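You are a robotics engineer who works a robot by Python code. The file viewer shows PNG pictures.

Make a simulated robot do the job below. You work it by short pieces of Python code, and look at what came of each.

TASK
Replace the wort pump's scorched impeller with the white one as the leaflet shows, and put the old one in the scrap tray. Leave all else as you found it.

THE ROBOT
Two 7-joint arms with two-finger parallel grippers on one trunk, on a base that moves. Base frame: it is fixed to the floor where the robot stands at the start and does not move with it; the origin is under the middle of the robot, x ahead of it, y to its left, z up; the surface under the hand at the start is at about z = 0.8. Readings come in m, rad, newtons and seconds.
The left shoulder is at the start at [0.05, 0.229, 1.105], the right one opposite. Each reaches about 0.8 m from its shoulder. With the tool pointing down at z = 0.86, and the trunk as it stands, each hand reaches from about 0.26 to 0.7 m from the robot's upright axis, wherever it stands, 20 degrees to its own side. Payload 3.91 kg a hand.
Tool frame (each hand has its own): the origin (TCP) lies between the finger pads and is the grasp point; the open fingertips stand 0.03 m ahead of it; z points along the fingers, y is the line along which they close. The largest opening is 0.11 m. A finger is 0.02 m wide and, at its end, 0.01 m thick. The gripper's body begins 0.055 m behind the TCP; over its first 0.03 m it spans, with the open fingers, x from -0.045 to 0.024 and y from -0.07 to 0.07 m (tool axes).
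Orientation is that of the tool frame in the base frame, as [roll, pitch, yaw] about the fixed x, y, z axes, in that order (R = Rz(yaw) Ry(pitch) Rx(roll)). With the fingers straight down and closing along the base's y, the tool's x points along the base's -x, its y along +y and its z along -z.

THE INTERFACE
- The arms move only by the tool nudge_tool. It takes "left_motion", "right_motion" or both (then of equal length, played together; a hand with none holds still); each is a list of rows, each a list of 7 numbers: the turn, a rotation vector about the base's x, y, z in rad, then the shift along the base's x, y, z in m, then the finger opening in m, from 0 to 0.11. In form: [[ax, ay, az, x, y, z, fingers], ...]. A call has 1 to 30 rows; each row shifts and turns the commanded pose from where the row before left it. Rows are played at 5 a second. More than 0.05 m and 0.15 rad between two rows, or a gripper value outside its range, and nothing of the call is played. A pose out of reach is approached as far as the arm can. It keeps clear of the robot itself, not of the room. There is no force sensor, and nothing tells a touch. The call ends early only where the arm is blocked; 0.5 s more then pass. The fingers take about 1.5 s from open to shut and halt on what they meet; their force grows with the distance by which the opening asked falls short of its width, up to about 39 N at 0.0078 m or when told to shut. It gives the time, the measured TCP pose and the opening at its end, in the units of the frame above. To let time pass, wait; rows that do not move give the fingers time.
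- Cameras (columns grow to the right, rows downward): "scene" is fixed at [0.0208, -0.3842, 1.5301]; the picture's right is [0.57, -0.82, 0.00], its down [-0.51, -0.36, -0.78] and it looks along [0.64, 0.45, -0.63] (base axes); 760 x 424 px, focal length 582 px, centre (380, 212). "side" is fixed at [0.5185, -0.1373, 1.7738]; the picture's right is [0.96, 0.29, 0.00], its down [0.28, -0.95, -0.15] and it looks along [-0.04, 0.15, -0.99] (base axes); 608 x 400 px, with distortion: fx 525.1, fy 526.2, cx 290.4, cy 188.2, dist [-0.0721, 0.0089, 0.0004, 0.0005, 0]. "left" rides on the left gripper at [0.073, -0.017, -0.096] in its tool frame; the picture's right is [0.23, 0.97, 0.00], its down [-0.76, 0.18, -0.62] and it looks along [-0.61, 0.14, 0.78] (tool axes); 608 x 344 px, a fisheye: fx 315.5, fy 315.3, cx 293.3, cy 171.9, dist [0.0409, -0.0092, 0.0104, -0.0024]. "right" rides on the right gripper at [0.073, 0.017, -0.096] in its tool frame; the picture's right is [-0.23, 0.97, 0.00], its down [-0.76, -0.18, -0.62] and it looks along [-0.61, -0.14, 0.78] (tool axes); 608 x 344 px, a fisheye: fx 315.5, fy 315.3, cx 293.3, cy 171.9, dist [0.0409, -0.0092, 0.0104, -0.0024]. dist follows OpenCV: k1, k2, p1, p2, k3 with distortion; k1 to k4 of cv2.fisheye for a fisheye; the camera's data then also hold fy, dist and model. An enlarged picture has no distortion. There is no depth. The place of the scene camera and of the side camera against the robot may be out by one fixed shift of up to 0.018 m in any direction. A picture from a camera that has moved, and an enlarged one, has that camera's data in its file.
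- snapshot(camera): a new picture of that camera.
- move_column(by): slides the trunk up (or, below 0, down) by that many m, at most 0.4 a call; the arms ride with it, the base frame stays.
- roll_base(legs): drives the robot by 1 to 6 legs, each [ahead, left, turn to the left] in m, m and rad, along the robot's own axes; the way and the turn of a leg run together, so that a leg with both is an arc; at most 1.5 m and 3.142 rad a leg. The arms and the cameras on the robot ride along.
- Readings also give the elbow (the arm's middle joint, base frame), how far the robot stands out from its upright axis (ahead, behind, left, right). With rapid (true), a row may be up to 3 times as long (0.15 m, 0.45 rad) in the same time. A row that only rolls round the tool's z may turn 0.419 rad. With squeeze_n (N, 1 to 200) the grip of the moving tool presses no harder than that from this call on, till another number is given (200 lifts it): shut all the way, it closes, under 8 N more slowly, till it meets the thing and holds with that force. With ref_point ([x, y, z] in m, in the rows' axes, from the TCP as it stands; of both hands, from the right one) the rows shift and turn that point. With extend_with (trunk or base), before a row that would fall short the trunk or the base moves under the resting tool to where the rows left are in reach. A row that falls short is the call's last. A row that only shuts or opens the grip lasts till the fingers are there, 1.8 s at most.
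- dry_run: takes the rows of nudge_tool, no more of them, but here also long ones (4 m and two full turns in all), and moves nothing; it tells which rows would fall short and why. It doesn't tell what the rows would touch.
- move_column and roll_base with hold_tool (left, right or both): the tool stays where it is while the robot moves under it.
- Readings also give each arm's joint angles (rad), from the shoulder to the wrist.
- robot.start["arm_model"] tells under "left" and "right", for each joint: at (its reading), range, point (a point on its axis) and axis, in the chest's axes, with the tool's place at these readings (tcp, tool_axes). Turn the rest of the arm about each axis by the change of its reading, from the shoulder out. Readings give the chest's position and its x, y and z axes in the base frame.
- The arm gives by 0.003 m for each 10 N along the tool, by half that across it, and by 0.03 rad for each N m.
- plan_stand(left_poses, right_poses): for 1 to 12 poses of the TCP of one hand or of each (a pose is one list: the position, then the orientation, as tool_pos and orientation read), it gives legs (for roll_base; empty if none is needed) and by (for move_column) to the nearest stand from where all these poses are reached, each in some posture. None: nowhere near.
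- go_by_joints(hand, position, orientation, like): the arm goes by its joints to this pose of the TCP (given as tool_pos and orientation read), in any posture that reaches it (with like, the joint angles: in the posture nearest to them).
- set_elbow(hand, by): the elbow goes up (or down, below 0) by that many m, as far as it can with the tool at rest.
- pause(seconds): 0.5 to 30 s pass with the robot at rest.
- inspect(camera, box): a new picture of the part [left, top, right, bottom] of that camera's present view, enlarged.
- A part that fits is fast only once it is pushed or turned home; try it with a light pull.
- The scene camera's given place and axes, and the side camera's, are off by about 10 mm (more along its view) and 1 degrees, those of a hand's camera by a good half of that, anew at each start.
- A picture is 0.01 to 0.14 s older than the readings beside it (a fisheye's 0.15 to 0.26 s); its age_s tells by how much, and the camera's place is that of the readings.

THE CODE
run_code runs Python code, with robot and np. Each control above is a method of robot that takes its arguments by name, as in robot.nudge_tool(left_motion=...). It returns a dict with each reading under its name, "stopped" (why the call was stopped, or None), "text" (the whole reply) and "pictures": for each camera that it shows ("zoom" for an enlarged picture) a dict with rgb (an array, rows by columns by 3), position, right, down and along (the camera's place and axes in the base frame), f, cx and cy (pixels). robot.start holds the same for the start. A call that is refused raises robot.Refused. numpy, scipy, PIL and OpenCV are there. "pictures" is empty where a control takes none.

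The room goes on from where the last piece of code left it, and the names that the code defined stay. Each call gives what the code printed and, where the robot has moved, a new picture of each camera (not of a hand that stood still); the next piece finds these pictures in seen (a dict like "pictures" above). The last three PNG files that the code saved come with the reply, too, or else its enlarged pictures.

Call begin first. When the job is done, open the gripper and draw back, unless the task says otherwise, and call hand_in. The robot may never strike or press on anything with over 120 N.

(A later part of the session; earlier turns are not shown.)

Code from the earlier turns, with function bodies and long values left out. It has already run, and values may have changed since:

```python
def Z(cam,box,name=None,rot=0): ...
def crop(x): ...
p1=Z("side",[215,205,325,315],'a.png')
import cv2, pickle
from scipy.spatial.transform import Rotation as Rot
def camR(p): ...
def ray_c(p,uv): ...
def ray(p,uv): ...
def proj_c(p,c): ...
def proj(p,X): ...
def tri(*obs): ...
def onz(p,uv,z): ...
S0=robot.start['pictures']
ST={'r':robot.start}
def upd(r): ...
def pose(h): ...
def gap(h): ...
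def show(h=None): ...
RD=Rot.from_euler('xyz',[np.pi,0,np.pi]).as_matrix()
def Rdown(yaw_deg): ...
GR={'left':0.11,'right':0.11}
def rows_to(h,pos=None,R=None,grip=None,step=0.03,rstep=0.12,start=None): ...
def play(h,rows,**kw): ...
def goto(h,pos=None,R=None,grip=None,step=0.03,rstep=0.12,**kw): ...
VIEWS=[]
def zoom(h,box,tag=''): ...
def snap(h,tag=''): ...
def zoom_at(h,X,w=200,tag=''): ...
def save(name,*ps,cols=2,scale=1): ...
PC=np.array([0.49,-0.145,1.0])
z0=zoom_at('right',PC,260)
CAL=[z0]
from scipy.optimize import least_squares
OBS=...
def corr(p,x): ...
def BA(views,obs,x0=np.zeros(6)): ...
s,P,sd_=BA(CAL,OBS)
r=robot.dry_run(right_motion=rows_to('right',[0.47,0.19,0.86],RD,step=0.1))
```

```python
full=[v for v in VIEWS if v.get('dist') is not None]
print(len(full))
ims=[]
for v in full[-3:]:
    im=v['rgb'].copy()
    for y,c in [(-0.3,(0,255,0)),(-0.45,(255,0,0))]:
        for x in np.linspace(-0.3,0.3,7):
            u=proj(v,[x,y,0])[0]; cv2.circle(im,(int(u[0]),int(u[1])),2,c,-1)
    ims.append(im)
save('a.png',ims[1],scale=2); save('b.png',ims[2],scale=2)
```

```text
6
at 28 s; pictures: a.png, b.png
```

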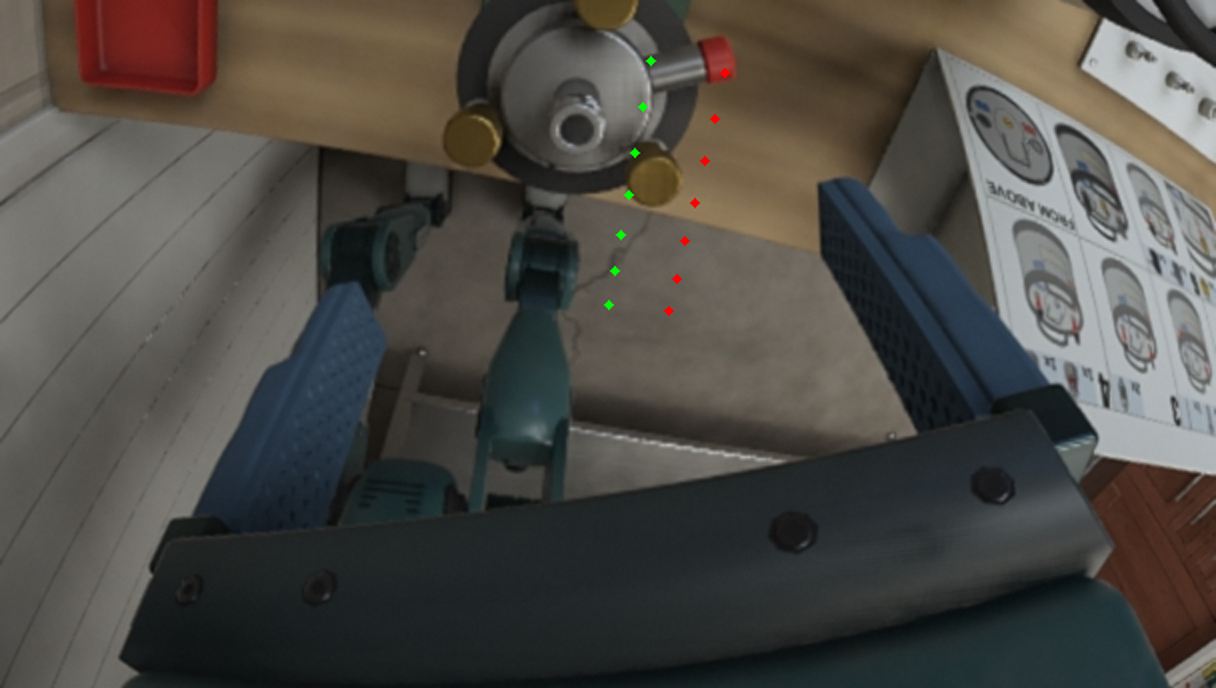

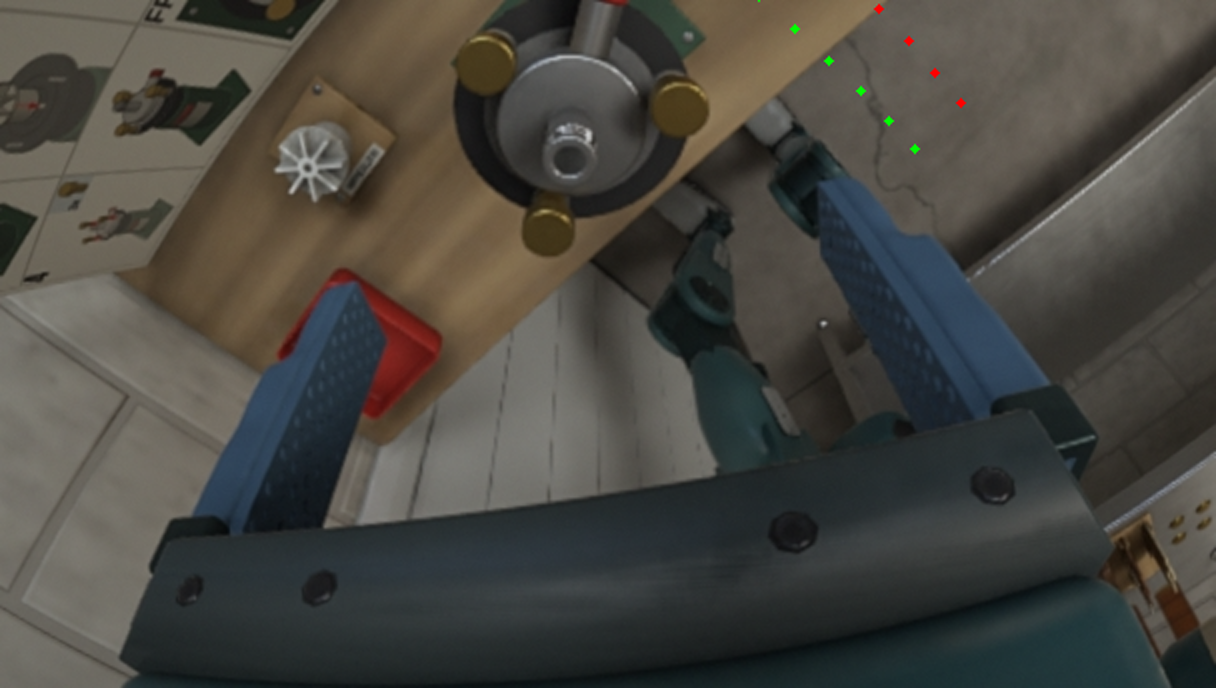

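```python
r=upd(robot.roll_base(legs=[[0.01,-0.10,0]])); print(r['text'])
```

```text
time: 29.8
left_tool_pos: [0.5753, 0.0112, 1.3471]
left_orientation: [3.14, -0.002, 3.141]
left_finger_gap: 0.11
left_joint angles: [2.131, 0.049, -1.81, 0.52, -1.105, 1.953, -2.648]
left_elbow: [0.3246, 0.1269, 1.4158]
right_tool_pos: [0.459, -0.2481, 1.1506]
right_orientation: [3.138, 0.003, 3.137]
right_finger_gap: 0.1103
right_joint angles: [1.775, 0.679, -1.562, 1.777, -1.388, 1.667, -2.032]
right_elbow: [0.308, -0.5078, 1.3086]
trunk travel left (down, up): [-0.475, 0.028]
robot x, y, heading: [0.0091, -0.097, -0.005]
stands out: [0.612, 0.295, 0.295, 0.468]
chest position: [0.0099, -0.0991, 1.2561]
chest axes: [[1.0, -0.0001, -0.0001], [0.0001, 1.0, 0.0003], [0.0001, -0.0003, 1.0]]
at 30 s; pictures: scene, right, left, side
```

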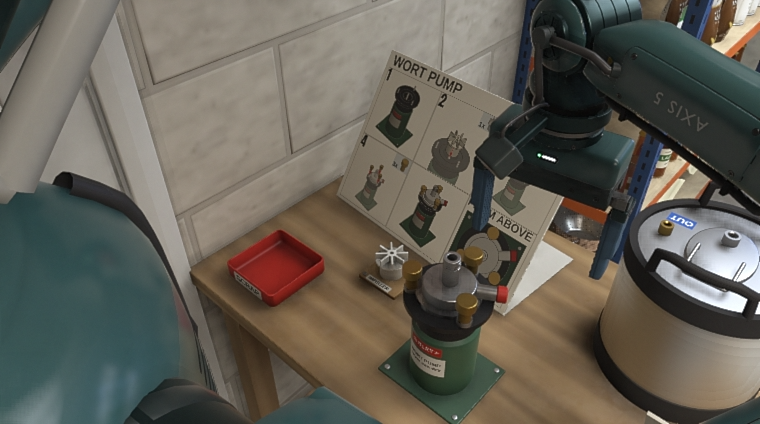

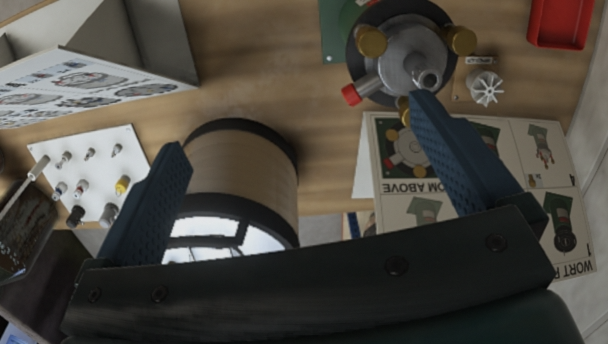

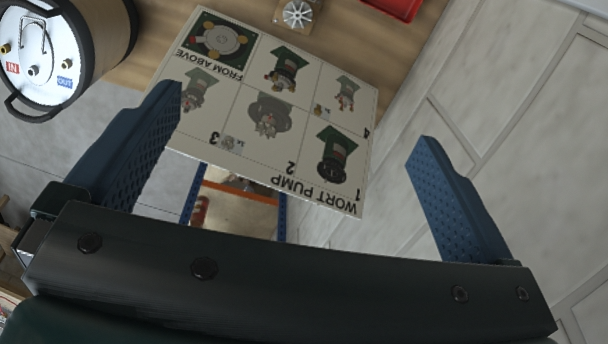

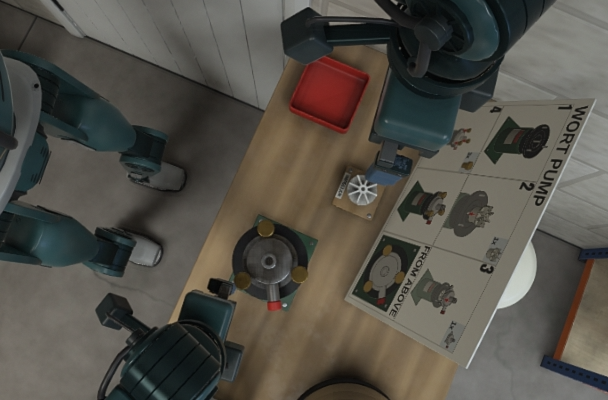

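```python
FV=[]
for g in (0.07,0.03,0.0):
    r=play('right',[[0,0,0,0,0,0,g]]); upd(robot.pause(seconds=0.5)); show('right')
    z=zoom('right',[180,70,440,250]); z['gap']=gap('right'); FV.append(z)
print([ (z['rgb'].shape,z['f'],z['cx'],z['cy']) for z in FV])
for n,z in zip('abc',FV): save(n+'.png',z,scale=2)
```

```text
right [ 0.459  -0.2482  1.1507] [3.138 0.003 3.137] gap 0.07 q [ 1.775  0.679 -1.562  1.777 -1.388  1.667 -2.032] t 31.4
right [ 0.459  -0.2482  1.1507] [3.138 0.003 3.137] gap 0.0301 q [ 1.775  0.679 -1.562  1.777 -1.388  1.667 -2.032] t 32.9
right [ 0.459  -0.2482  1.1507] [3.138 0.003 3.137] gap 0.0 q [ 1.775  0.679 -1.562  1.777 -1.388  1.667 -2.032] t 34.1
[((608, 608, 3), 675.4, 260.5, 333.4), ((608, 608, 3), 675.4, 260.5, 333.4), ((608, 608, 3), 675.4, 260.5, 333.4)]
at 34 s; pictures: scene, right, side, a.png, b.png, c.png
```

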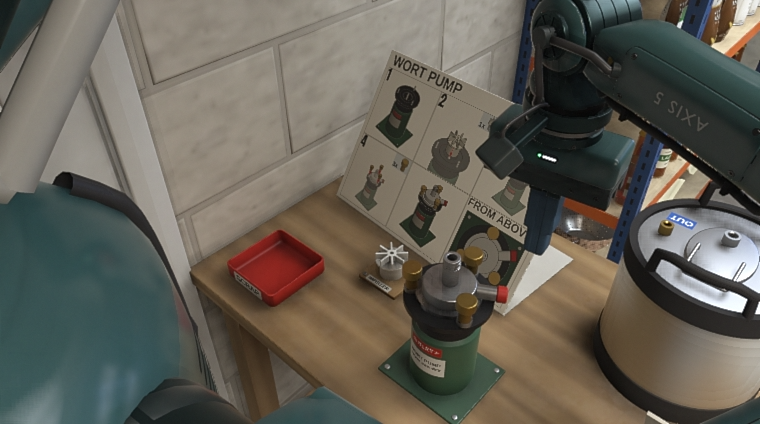

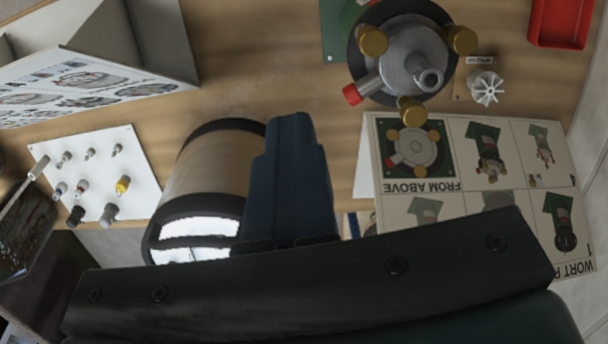

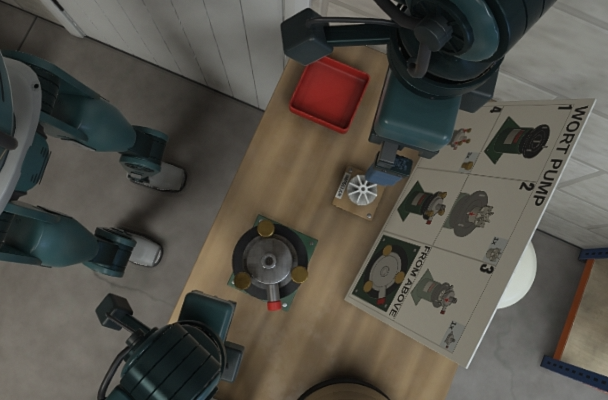

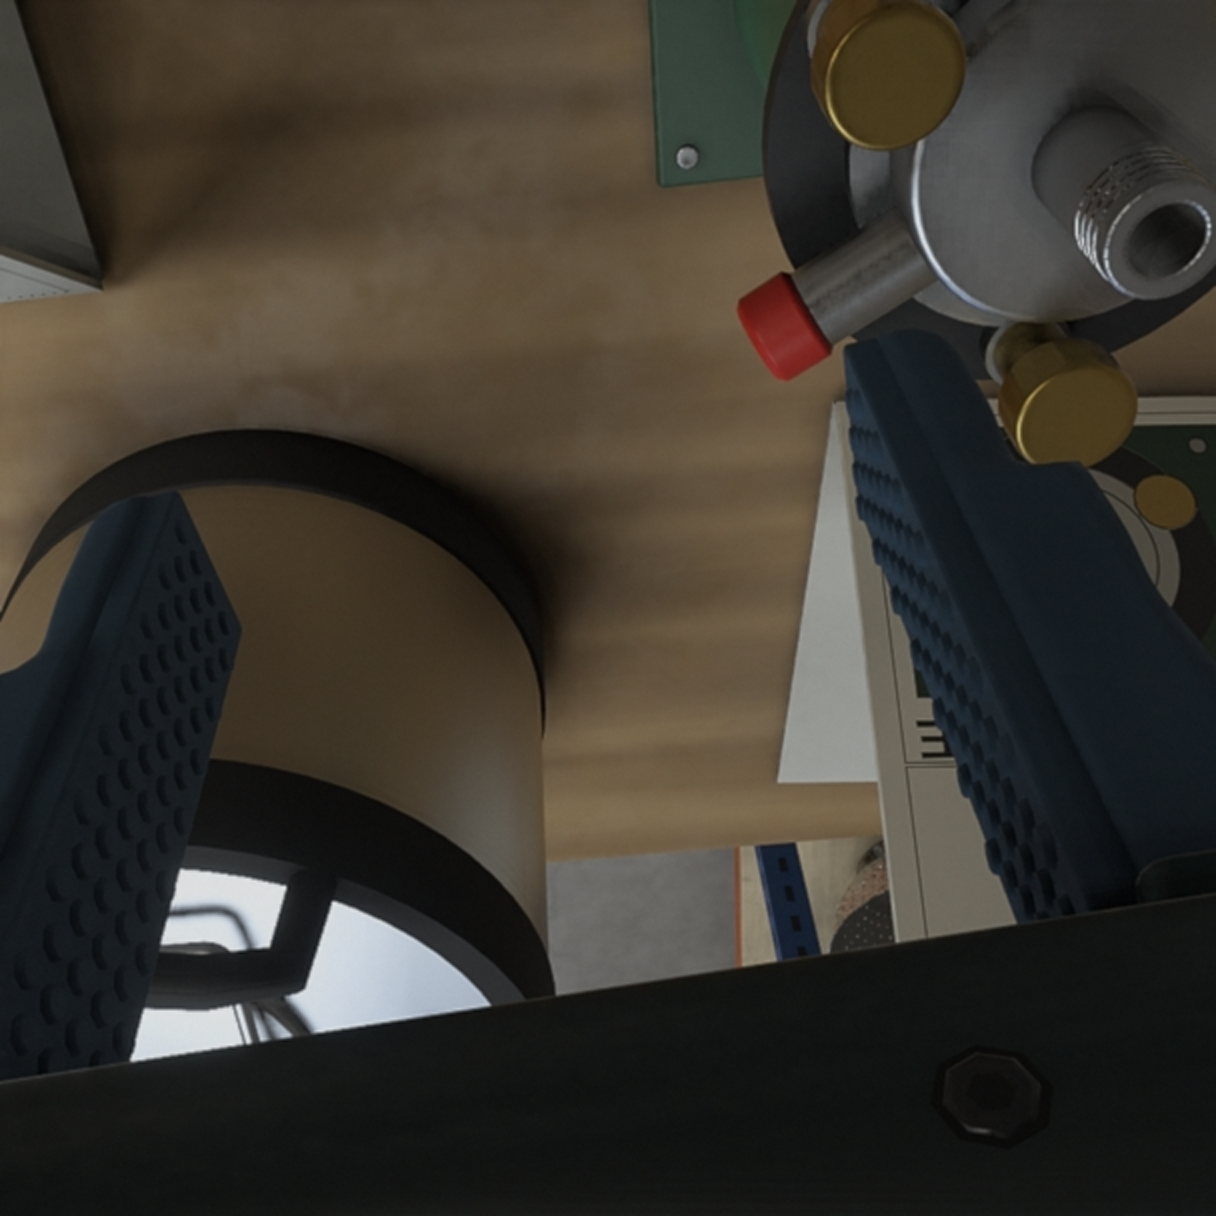

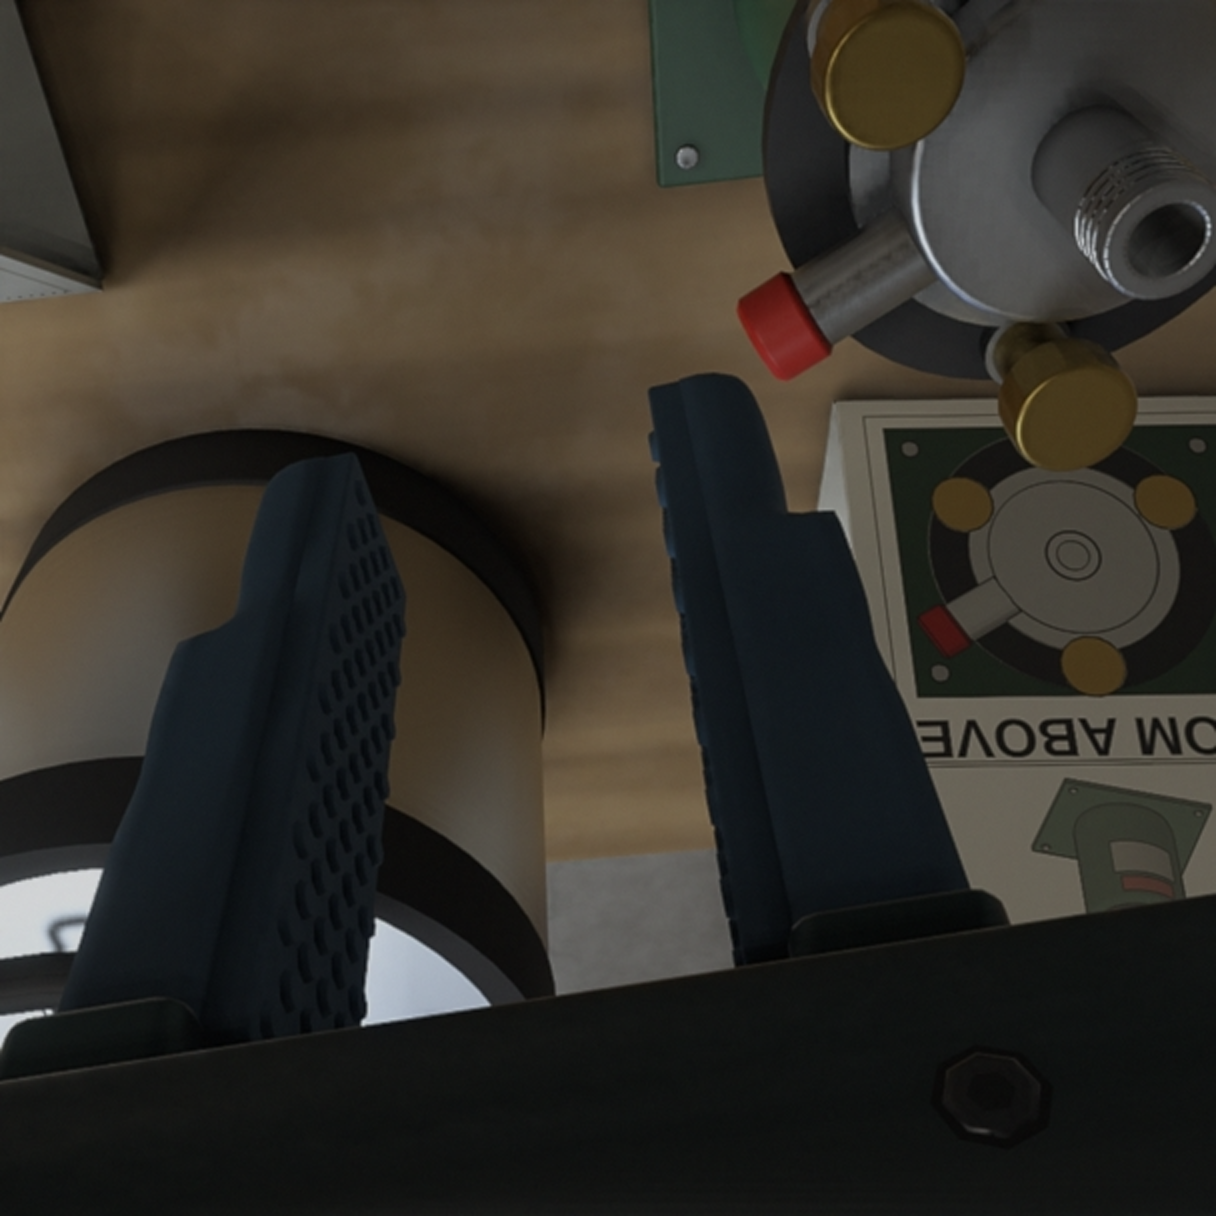

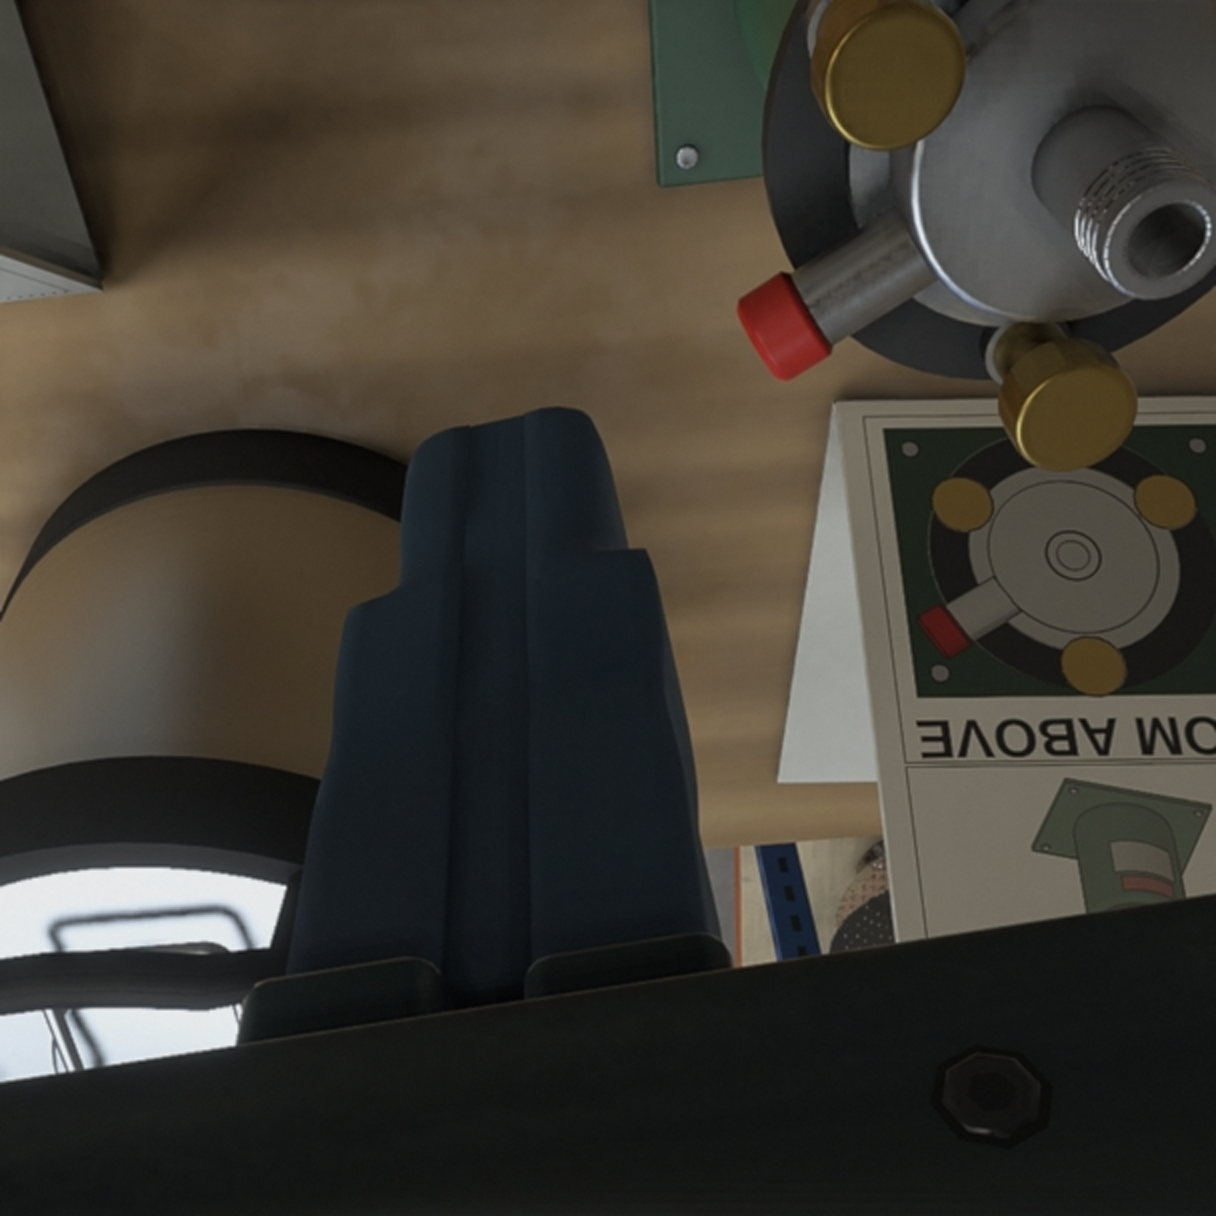

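```python
NOMP={'right':np.array([0.073,0.017,-0.096]),'left':np.array([0.073,-0.017,-0.096])}
NOMR={'right':Rot.from_matrix([v['tool'][1].T@camR(v) for v in CAL+FV[:1]]).mean().as_matrix()}
print(NOMR['right'])
def toolest(v):
    h=v['cam']; R2=camR(v)@NOMR[h].T; R=Rot.from_matrix([R2,v['tool'][1]]).mean().as_matrix()
    p2=np.array(v['position'])-R@NOMP[h]
    return (p2+v['tool'][0])/2,R
def withpose(v,pos,R):
    q=dict(v); q['position']=pos; q['right'],q['down'],q['along']=R.T; return q
def mount(h,x): return NOMP[h]+x[:3], NOMR[h]@Rot.from_rotvec(x[3:6]).as_matrix()
def BA2(h,views,obs,fing,fixed={},sig=1.0):
    names=sorted({k for o in obs for k in o if k not in fixed})
    X0=[tri(*[(v,o[n]) for v,o in zip(views,obs) if n in o])[0] for n in names]
    T=[toolest(v) for v in views]; nv=len(views)
    def res(x):
        mp,mR=mount(h,x); w,zt=x[6:8]; d=x[8:8+6*nv].reshape(-1,6)
        P=dict(zip(names,x[8+6*nv:].reshape(-1,3))); P.update(fixed); out=[]
        for v,o,(tp,tR),e in zip(views,obs,T,d):
            R=Rot.from_rotvec(e[3:]).as_matrix()@tR
            q=withpose(v,tp+e[:3]+R@mp,R@mR)
            ks=list(o); out+=list((proj(q,np.array([P[n] for n in ks]))-np.array([o[n] for n in ks])).ravel()/sig)
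        for v,g,sx,sy,uv in fing:
            out+=list((proj(withpose(v,mp,mR),[sx*w,sy*g/2,zt])[0]-np.array(uv))/sig)
        return np.r_[out,(d/np.r_[[0.0008]*3,[0.002]*3]).ravel(),x[:3]/0.005,x[3:6]/0.008,(w-0.01)/0.001,(zt-0.03)/0.0005]
    s=least_squares(res,np.r_[np.zeros(6),0.01,0.03,np.zeros(6*nv),np.ravel(X0)],x_scale=0.001)
    cov=np.linalg.inv(s.jac.T@s.jac)
    return s,dict(zip(names,s.x[8+6*nv:].reshape(-1,3))),np.sqrt(np.diag(cov))
h2=lambda u,v:((u+.5)/2-.5,(v+.5)/2-.5)
FING=[(FV[0],.07,1,-1,h2(178,491)),(FV[0],.07,-1,-1,h2(241,631)),(FV[0],.07,1,1,h2(844,347)),
(FV[1],.0301,1,-1,h2(355,452)),(FV[1],.0301,-1,-1,h2(405,596)),(FV[1],.0301,1,1,h2(649,389)),
(z0,.1103,1,-1,h2(25,795)),(z0,.1103,-1,-1,h2(95,922)),(z0,.1103,1,1,h2(1030,575)),(z0,.1103,-1,1,h2(1031,737))]
s,P,sd_=BA2('right',CAL,OBS,FING)
print(s.x[:8],sd_[:8],np.sqrt(np.mean(s.fun**2)));print(s.fun.round(1)); print(s.x[8:44].reshape(-1,6))
for k,v in P.items(): print(k,v)
MX={'right':s.x[:6].copy()}
```

```text
[[-0.2275 -0.7614 -0.607 ]
 [ 0.9738 -0.1776 -0.1422]
 [ 0.0005 -0.6235  0.7819]]
[0.0005 0.     0.0013 0.0049 0.0018 0.0062 0.0095 0.03  ] [0.0005 0.0003 0.0006 0.0043 0.0017 0.0015 0.0001 0.0005] 0.6934395090867854
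[ 0.4  0.6 -1.2 -1.2  0.8  0.4  0.  -0.4  0.1  0.   0.1  0.2 -0.  -0.1  0.1  0.2 -0.1 -0.8 -0.3  3.4  0.5 -0.  -0.2 -1.5  0.   0.   0.5 -0.5 -0.2  0.1 -0.
  0.1  0.  -0.3 -0.9 -1.2  0.1 -0.5  0.4 -0.4  0.2  1.5  0.1  0.3 -0.2  0.2 -0.3  0.2  0.4  0.4 -0.8  0.4  0.9 -0.6  0.2 -0.1 -0.4  0.1  0.8 -0.1  0.4 -0.6
 -0.   0.2 -0.6  0.4 -0.2 -0.3 -0.4  0.3 -0.  -0.5 -0.2  0.1  0.5 -0.5 -0.6  0.9 -0.1 -0.3  0.1 -0.1  0.8 -0.2  0.9 -0.9 -1.5  0.3  1.9 -0.1  2.4 -0.1 -3.1
  0.7 -2.  -0.5 -0.8  0.7  1.3  0.3  0.3 -0.4 -0.6  0.3 -0.7  0.1 -0.1  0.5  0.6  0.4  0.6  0.7  0.2 -0.5 -0.8  0.2  0.1 -0.1  0.3  0.2 -0.1 -0.9  0.  -0.4
  0.3  0.1  0.3 -0.3 -0.1  0.1 -0.2 -0.4  0.7  0.3  0.1 -0.3 -0.4  0.   0.1  0.   0.3  0.6  0.2  0.8 -0.5 -0. ]
[[-0.0005  0.0003 -0.0006  0.0002 -0.0001  0.0011]
 [ 0.0004  0.0003  0.0005  0.0013  0.0003 -0.0011]
 [-0.0007  0.0002  0.     -0.0002  0.0005  0.0004]
 [-0.0001 -0.0008  0.     -0.0008  0.0007  0.0002]
 [ 0.0003 -0.0002 -0.0001  0.0002 -0.0004 -0.0008]
 [ 0.0005  0.0002  0.0001 -0.0006 -0.0009  0.    ]]
i1 [ 0.6394 -0.0125  0.8084]
i2 [0.5819 0.0564 0.8139]
in [ 0.4955 -0.1433  1.0227]
nF [ 0.5425 -0.1491  0.9977]
nL [ 0.4766 -0.0994  0.9973]
nR [ 0.4665 -0.1808  0.9978]
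sA [ 0.4389 -0.1957  0.8059]
sB [ 0.4534 -0.0776  0.8078]
sC [ 0.5522 -0.09    0.8067]
sD [ 0.5374 -0.2081  0.8074]
at 34 s; pictures: none, as the robot has not moved
```

```python
SB=[385,240,512,335]
sh0=zoom('scene',SB,'head0'); sb0=zoom('scene',[370,330,520,424]); si0=zoom('scene',[340,228,440,300])
print(sh0['f'],sh0['rgb'].shape)
save('a.png',sh0,scale=2);save('b.png',sb0,scale=1);save('c.png',si0,scale=2)
```

```text
2599.6 (424, 760, 3)
at 34 s; pictures: a.png, b.png, c.png
```

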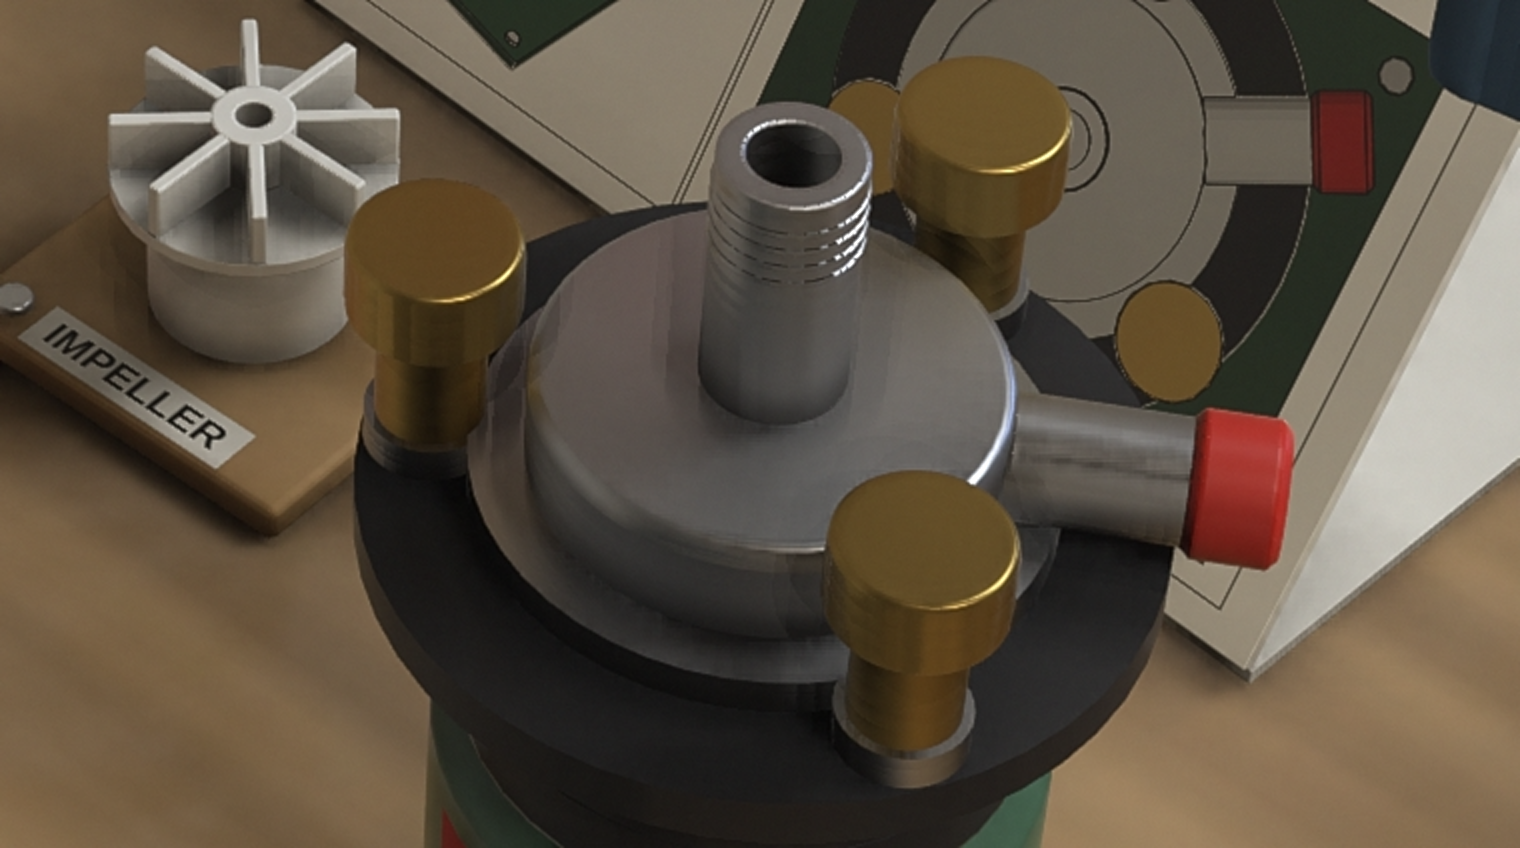

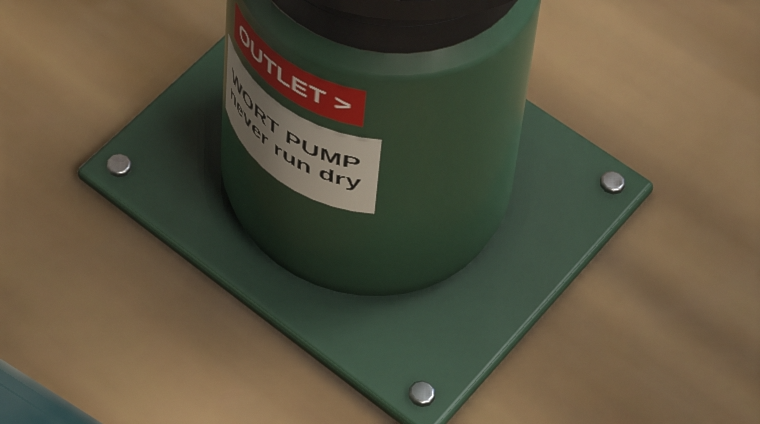

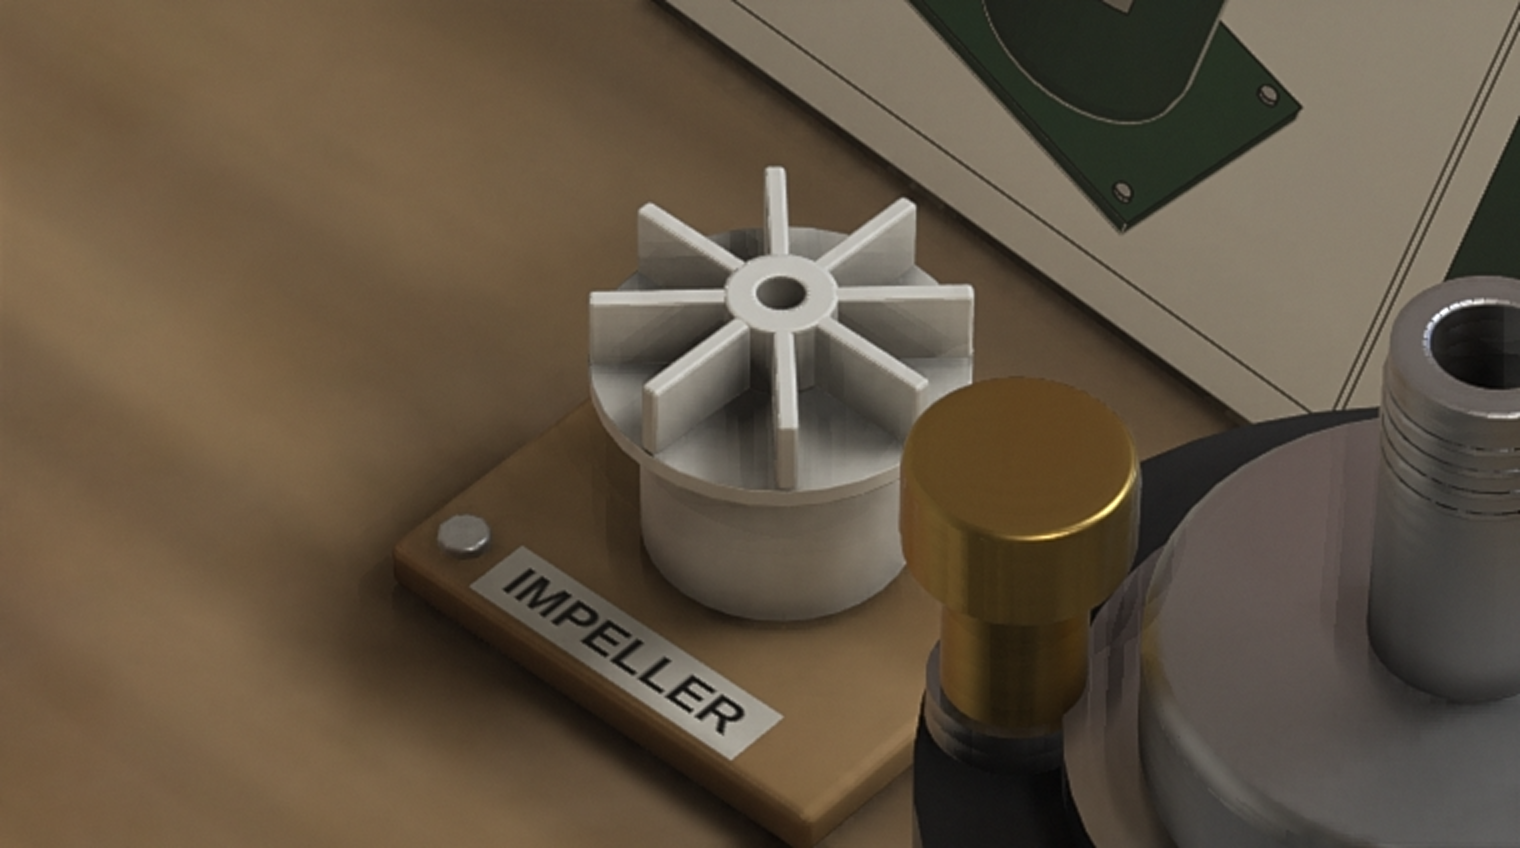

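```python
def fitcam(obs,sp=0.02,sr=0.02):
    def res(x):
        return np.r_[np.concatenate([(proj(corr(v,x),X)[0]-np.array(uv))/v['f']*0.8/0.0004 for v,uv,X in obs]),x[:3]/sp,x[3:]/sr]
    s=least_squares(res,np.zeros(6),x_scale=0.001); return s
so=[(sh0,h2(436,241),P['nL']),(sh0,h2(983,114),P['nF']),(sh0,h2(923,539),P['nR']),(sh0,h2(794,155),P['in']),
(sb0,(119,163),P['sB']),(sb0,(422,392),P['sA']),(sb0,(612,181),P['sD']),(si0,h2(464,533),P['i2'])]
s=fitcam(so); print(s.x,s.fun.round(1)); XS=s.x.copy()
sd0=zoom('side',[215,150,400,320]); save('b.png',sd0,scale=2)
do=[(p1,(289,82),P['nL']),(p1,(411,250),P['nF']),(p1,(204,272),P['nR']),(p1,(300,201),P['in']),(p1,(357,358),P['sD']),(p1,(452.5,135.5),P['sC'])]
s=fitcam(do); print(s.x,s.fun.round(1)); XD=s.x.copy()
def SC(v): return corr(v,XS)
def SD(v): return corr(v,XD)
def circ(c,r,z=None,n=72):
    t=np.linspace(0,2*np.pi,n); c=np.array(c,float)
    return np.c_[c[0]+r*np.cos(t),c[1]+r*np.sin(t),np.full(n,c[2] if z is None else z)]
def draw(v,curves,scale=2,col=(0,255,0)):
    im=cv2.resize(v['rgb'],None,fx=scale,fy=scale,interpolation=cv2.INTER_CUBIC)
    for c in curves:
        u=(proj(v,c)+.5)*scale-.5
        if len(u)==1: cv2.drawMarker(im,tuple(np.round(u[0]).astype(int)),(255,0,255),cv2.MARKER_CROSS,12,1)
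        else:
            for w in u: cv2.circle(im,tuple(np.round(w).astype(int)),1,col,-1)
    return im
def zrim(v,uv,c,r):
    # height at which the pixel ray meets the near side of a vertical cylinder
    o,d=ray(v,uv); a=d[:2]@d[:2]; b=2*d[:2]@(o[:2]-c[:2]); cc=(o[:2]-c[:2])@(o[:2]-c[:2])-r*r
    t=(-b-np.sqrt(b*b-4*a*cc))/2/a; return (o+t*d)[2]
def width(v,a,b,X):
    return np.linalg.norm(np.array(a)-b)/v['f']*((np.array(X)-v['position'])@np.array(v['along']))
v=SC(sh0); C=(P['nL']+P['nF']+P['nR'])/3
print('knob d',width(v,h2(826,540),h2(1021,540),P['nR']),'stem',width(v,h2(846,690),h2(968,690),P['nR']-[0,0,.03]),'lug',width(v,h2(833,715),h2(975,715),P['nR']-[0,0,.035]))
print('inlet d',width(v,h2(709,190),h2(873,190),P['in']),'dome',width(v,h2(527,380),h2(1016,380),C-[0,0,.02]))
print('knob bottom',zrim(v,h2(915,674),P['nR'],0.012),'stem bottom',zrim(v,h2(903,750),P['nR'],0.0078),'lug bottom',zrim(v,h2(900,786),P['nR'],0.009))
print('dome top',zrim(v,h2(772,422),C,0.011),'dome bottom',zrim(v,h2(770,638),C,0.033))
print('imp',tri((SC(si0),h2(781,292)),(corr(CAL[1],np.r_[0,0,0,MX['right'][3:]]),(372,472))))
```

```text
[-0.0048  0.0126  0.0333  0.0038 -0.011   0.002 ] [ 0.2  1.   0.1  0.2 -0.3 -1.4  0.3  0.3 -0.3  0.3 -0.4  0.8  0.1 -1.   0.3 -0.2 -0.2  0.6  1.7  0.2 -0.5  0.1]
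[-0.0008  0.0102  0.0164 -0.005   0.0095 -0.0005] [-0.2  0.4  0.1 -0.2  0.1  0.1 -0.  -0.2 -0.3 -0.1  0.3  0.  -0.   0.5  0.8 -0.2  0.5 -0. ]
knob d 0.025297519676653692 stem 0.016266803374956156 lug 0.0190187772683859
inlet d 0.021904665002979287 dome 0.06795496585763078
knob bottom 0.9845542722197221 stem bottom 0.9647698796654318 lug bottom 0.9589290173473128
dome top 0.9834086659525235 dome bottom 0.964363413462187
imp (array([0.6126, 0.0237, 0.8539]), [0.0003, 0.0003])
at 34 s; pictures: b.png
```

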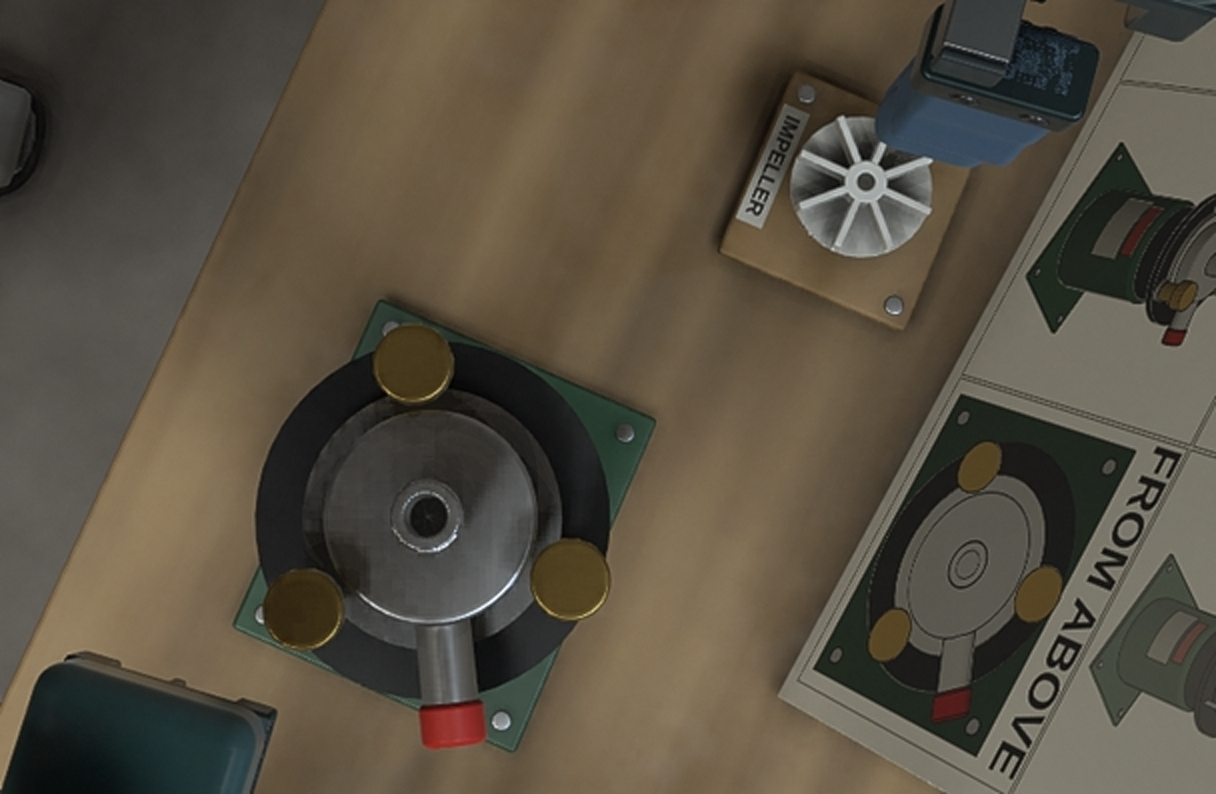

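```python
NOMR['left']=np.diag([1,-1,1])@NOMR['right']@np.diag([-1,1,1]); print(NOMR['left'])
MX['left']=np.zeros(6)
CMD={h:list(pose(h)) for h in ('left','right')}
CMD['right']=list(toolest(FV[0]))
RES={'left':[],'right':[]}
def logres(h,r):
    if h in r.get('pictures',{}):
        v=dict(r['pictures'][h]); v['cam']=h; v['tool']=pose(h); p,R=toolest(v)
    else: p,R=pose(h)
    e=np.r_[p-CMD[h][0],Rot.from_matrix(R@CMD[h][1].T).as_rotvec()]; RES[h].append(e); return e
def run(h,rows,quiet=False,**kw):
    for i in range(0,len(rows),30):
        ch=rows[i:i+30]
        r=upd(robot.nudge_tool(**{h+'_motion':ch},**kw))
        for w in ch:
            CMD[h][0]=CMD[h][0]+np.array(w[3:6]); CMD[h][1]=Rot.from_rotvec(w[:3]).as_matrix()@CMD[h][1]
        GR[h]=ch[-1][6]
        e=logres(h,r)
        if r.get('stopped') or 'short' in r['text']:
            print(r['text']); raise RuntimeError('stopped')
    if not quiet: print(h,'cmd',CMD[h][0],'yaw %.1f'%yawof(CMD[h][1]),'res mm/mrad',(e*1000).round(1),'gap',gap(h),'q7',ST['r'][h+'_joint angles'][6],'t',r['time'])
    return r
def yawof(R): return np.degrees(Rot.from_matrix(R@RD.T).as_rotvec()[2])
def go(h,pos=None,R=None,grip=None,step=0.03,rstep=0.12,**kw):
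    return run(h,rows_to(h,pos,R,grip,step,rstep,start=CMD[h]),**kw)
def by(h,d,grip=None,step=0.01,**kw): return go(h,CMD[h][0]+np.array(d,float),None,grip,step,**kw)
def turn(h,deg,dz=0,rstep=0.14,grip=None,**kw):
    n=int(np.ceil(abs(np.radians(deg))/rstep)); ax=-CMD[h][1][:,2]
    return run(h,[list(map(float,np.r_[ax*np.radians(deg)/n,0,0,dz/n,GR[h] if grip is None else grip]))]*n,**kw)
def grip(h,g,n=2,**kw): return run(h,[[0,0,0,0,0,0,g]]*n,**kw)
def recenter(h,n=6):
    e=np.mean(RES[h][-n:],axis=0); CMD[h][0]=CMD[h][0]+e[:3]; CMD[h][1]=Rot.from_rotvec(e[3:]).as_matrix()@CMD[h][1]
    RES[h]=[x-e for x in RES[h]]; print('recentred',(e*1000).round(1))
def HC(v,tool=None):
    h=v['cam']; tp,tR=toolest(v) if tool is None else tool; mp,mR=mount(h,MX[h]); return withpose(v,tp+tR@mp,tR@mR)
nL,nF,nR=P['nL'],P['nF'],P['nR']
go('right',[nL[0],nL[1],1.12],Rdown(-67),grip=0.045)
for d in ([0,0,-.01],[0,0,-.01],[0,0,-.01],[0,0,-.01],[0,0,-.01]): by('right',d)
print(ST['r']['text'])
```

```text
[[ 0.2275 -0.7614 -0.607 ]
 [ 0.9738  0.1776  0.1422]
 [-0.0005 -0.6235  0.7819]]
right cmd [ 0.4766 -0.0994  1.12  ] yaw -67.0 res mm/mrad [-0.8 -0.8 -1.7 -7.2  4.1 -0.2] gap 0.0452 q7 -0.733 t 36.6
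right cmd [ 0.4766 -0.0994  1.11  ] yaw -67.0 res mm/mrad [-0.2 -1.  -0.4 -4.6  3.   2.8] gap 0.0452 q7 -0.731 t 37.3
right cmd [ 0.4766 -0.0994  1.1   ] yaw -67.0 res mm/mrad [ 0.1  0.8  0.3 -4.6  3.   2.8] gap 0.0452 q7 -0.726 t 37.9
right cmd [ 0.4766 -0.0994  1.09  ] yaw -67.0 res mm/mrad [ 0.1 -0.9 -0.2 -4.6  3.   2.8] gap 0.0452 q7 -0.726 t 38.7
right cmd [ 0.4766 -0.0994  1.08  ] yaw -67.0 res mm/mrad [ 0.1 -0.1 -2.  -4.6  3.   2.8] gap 0.0452 q7 -0.723 t 39.6
right cmd [ 0.4766 -0.0994  1.07  ] yaw -67.0 res mm/mrad [-0.5 -0.7  0.2 -4.6  3.   2.8] gap 0.0452 q7 -0.721 t 40.4
time: 40.4
left_tool_pos: [0.5752, 0.0113, 1.3472]
left_orientation: [3.14, -0.002, 3.141]
left_finger_gap: 0.11
left_joint angles: [2.131, 0.049, -1.81, 0.52, -1.105, 1.953, -2.648]
left_elbow: [0.3246, 0.1269, 1.4158]
right_tool_pos: [0.4761, -0.1001, 1.0702]
right_orientation: [-3.137, 0.003, 1.975]
right_finger_gap: 0.0452
right_joint angles: [1.677, 0.223, -1.696, 1.489, -1.459, 1.482, -0.721]
right_elbow: [0.3644, -0.3743, 1.2871]
right joints allow a turn about the tool's z of: [4.189, -2.269]
trunk travel left (down, up): [-0.475, 0.028]
robot x, y, heading: [0.0092, -0.0972, -0.005]
stands out: [0.612, 0.295, 0.295, 0.338]
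chest position: [0.0099, -0.0991, 1.2561]
chest axes: [[1.0, 0.0, 0.0], [0.0, 1.0, 0.0], [0.0, 0.0, 1.0]]
at 40 s; pictures: scene, right, side
```

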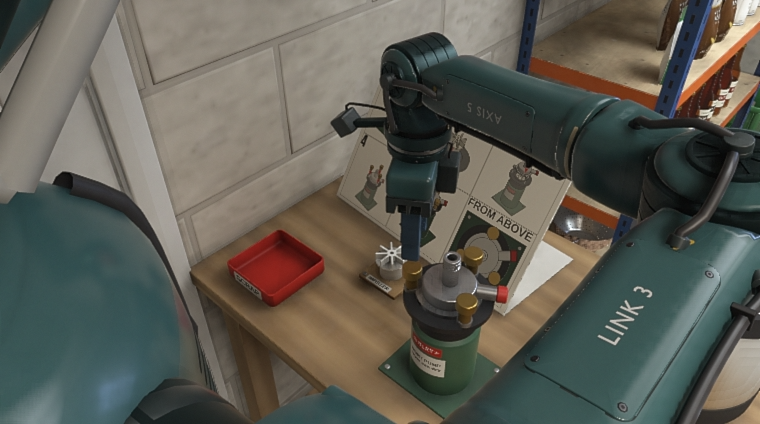

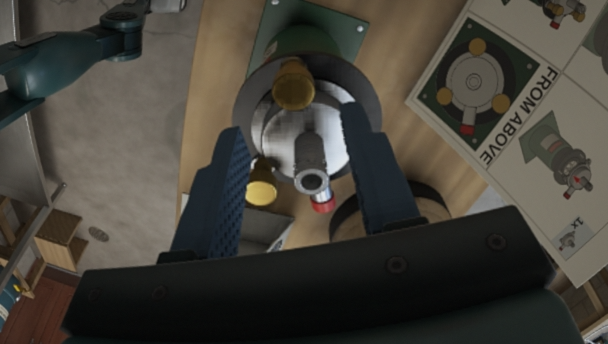

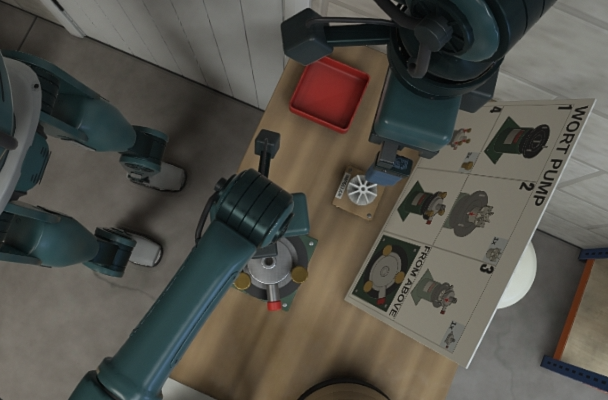

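```python
def logres(h,r):
    if h in r.get('pictures',{}):
        v=dict(r['pictures'][h]); v['cam']=h; v['tool']=pose(h); p,R=toolest(v)
    else: p,R=pose(h)
    e=np.r_[p-CMD[h][0],Rot.from_matrix(CMD[h][1].T@R).as_rotvec()]; RES[h].append(e); return e
def recenter(h,n=6):
    e=np.mean(RES[h][-n:],axis=0); CMD[h][0]=CMD[h][0]+e[:3]; CMD[h][1]=CMD[h][1]@Rot.from_rotvec(e[3:]).as_matrix()
    RES[h]=[x-e for x in RES[h]]; print('recentred',(e*1000).round(1))
RES['right']=[]
ZL=[]
for a in (-45,-45,-45,-45,45,45,45,45):
    turn('right',a)
    if len(ZL)<4 or len(RES['right'])==8: 
        z=zoom('right',[200,20,400,220]); z['cmd']=[CMD['right'][0].copy(),CMD['right'][1].copy()]; ZL.append(z)
print(np.mean(RES['right'],0)*1000,np.std(RES['right'],0)*1000)
def pumpcurves(): return [circ(nL,.0127),circ(nF,.0127),circ(nR,.0127),circ(P['in'],.011),circ(P['in'],.034,0.9835)]
save('a.png',*[draw(HC(z),pumpcurves(),1) for z in ZL[:4]])
save('b.png',draw(HC(ZL[4]),pumpcurves(),2))
```

```text
right cmd [ 0.4766 -0.0994  1.07  ] yaw -112.0 res mm/mrad [ 0.8 -1.4 -0.5 -0.6 -2.   1.8] gap 0.0452 q7 0.066 t 42.0
right cmd [ 0.4766 -0.0994  1.07  ] yaw -157.0 res mm/mrad [ 0.5 -1.3 -0.7  1.6 -2.   2.4] gap 0.0452 q7 0.846 t 43.5
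right cmd [ 0.4766 -0.0994  1.07  ] yaw 158.0 res mm/mrad [ 0.9 -1.6 -1.1  1.6 -1.   1. ] gap 0.0452 q7 1.628 t 45.0
right cmd [ 0.4766 -0.0994  1.07  ] yaw 113.0 res mm/mrad [ 1.9 -0.4 -1.2  1.6  1.   0.6] gap 0.0452 q7 2.403 t 46.5
right cmd [ 0.4766 -0.0994  1.07  ] yaw 158.0 res mm/mrad [-0.  -0.5  0.6  1.6 -2.   0. ] gap 0.0452 q7 1.63 t 48.2
right cmd [ 0.4766 -0.0994  1.07  ] yaw -157.0 res mm/mrad [-0.1 -1.3 -0.2  3.6 -2.  -3.6] gap 0.0452 q7 0.843 t 49.8
right cmd [ 0.4766 -0.0994  1.07  ] yaw -112.0 res mm/mrad [ 0.7  0.5  1.   1.6 -1.  -5.2] gap 0.0452 q7 0.058 t 51.5
right cmd [ 0.4766 -0.0994  1.07  ] yaw -67.0 res mm/mrad [ 1.5 -0.7  0.7 -0.6 -3.  -2.8] gap 0.0452 q7 -0.721 t 53.1
[ 0.7446 -0.803  -0.175   1.2956 -1.5009 -0.6985] [0.6379 0.6556 0.7933 1.2669 1.1181 2.5986]
at 53 s; pictures: scene, side, a.png, b.png
```

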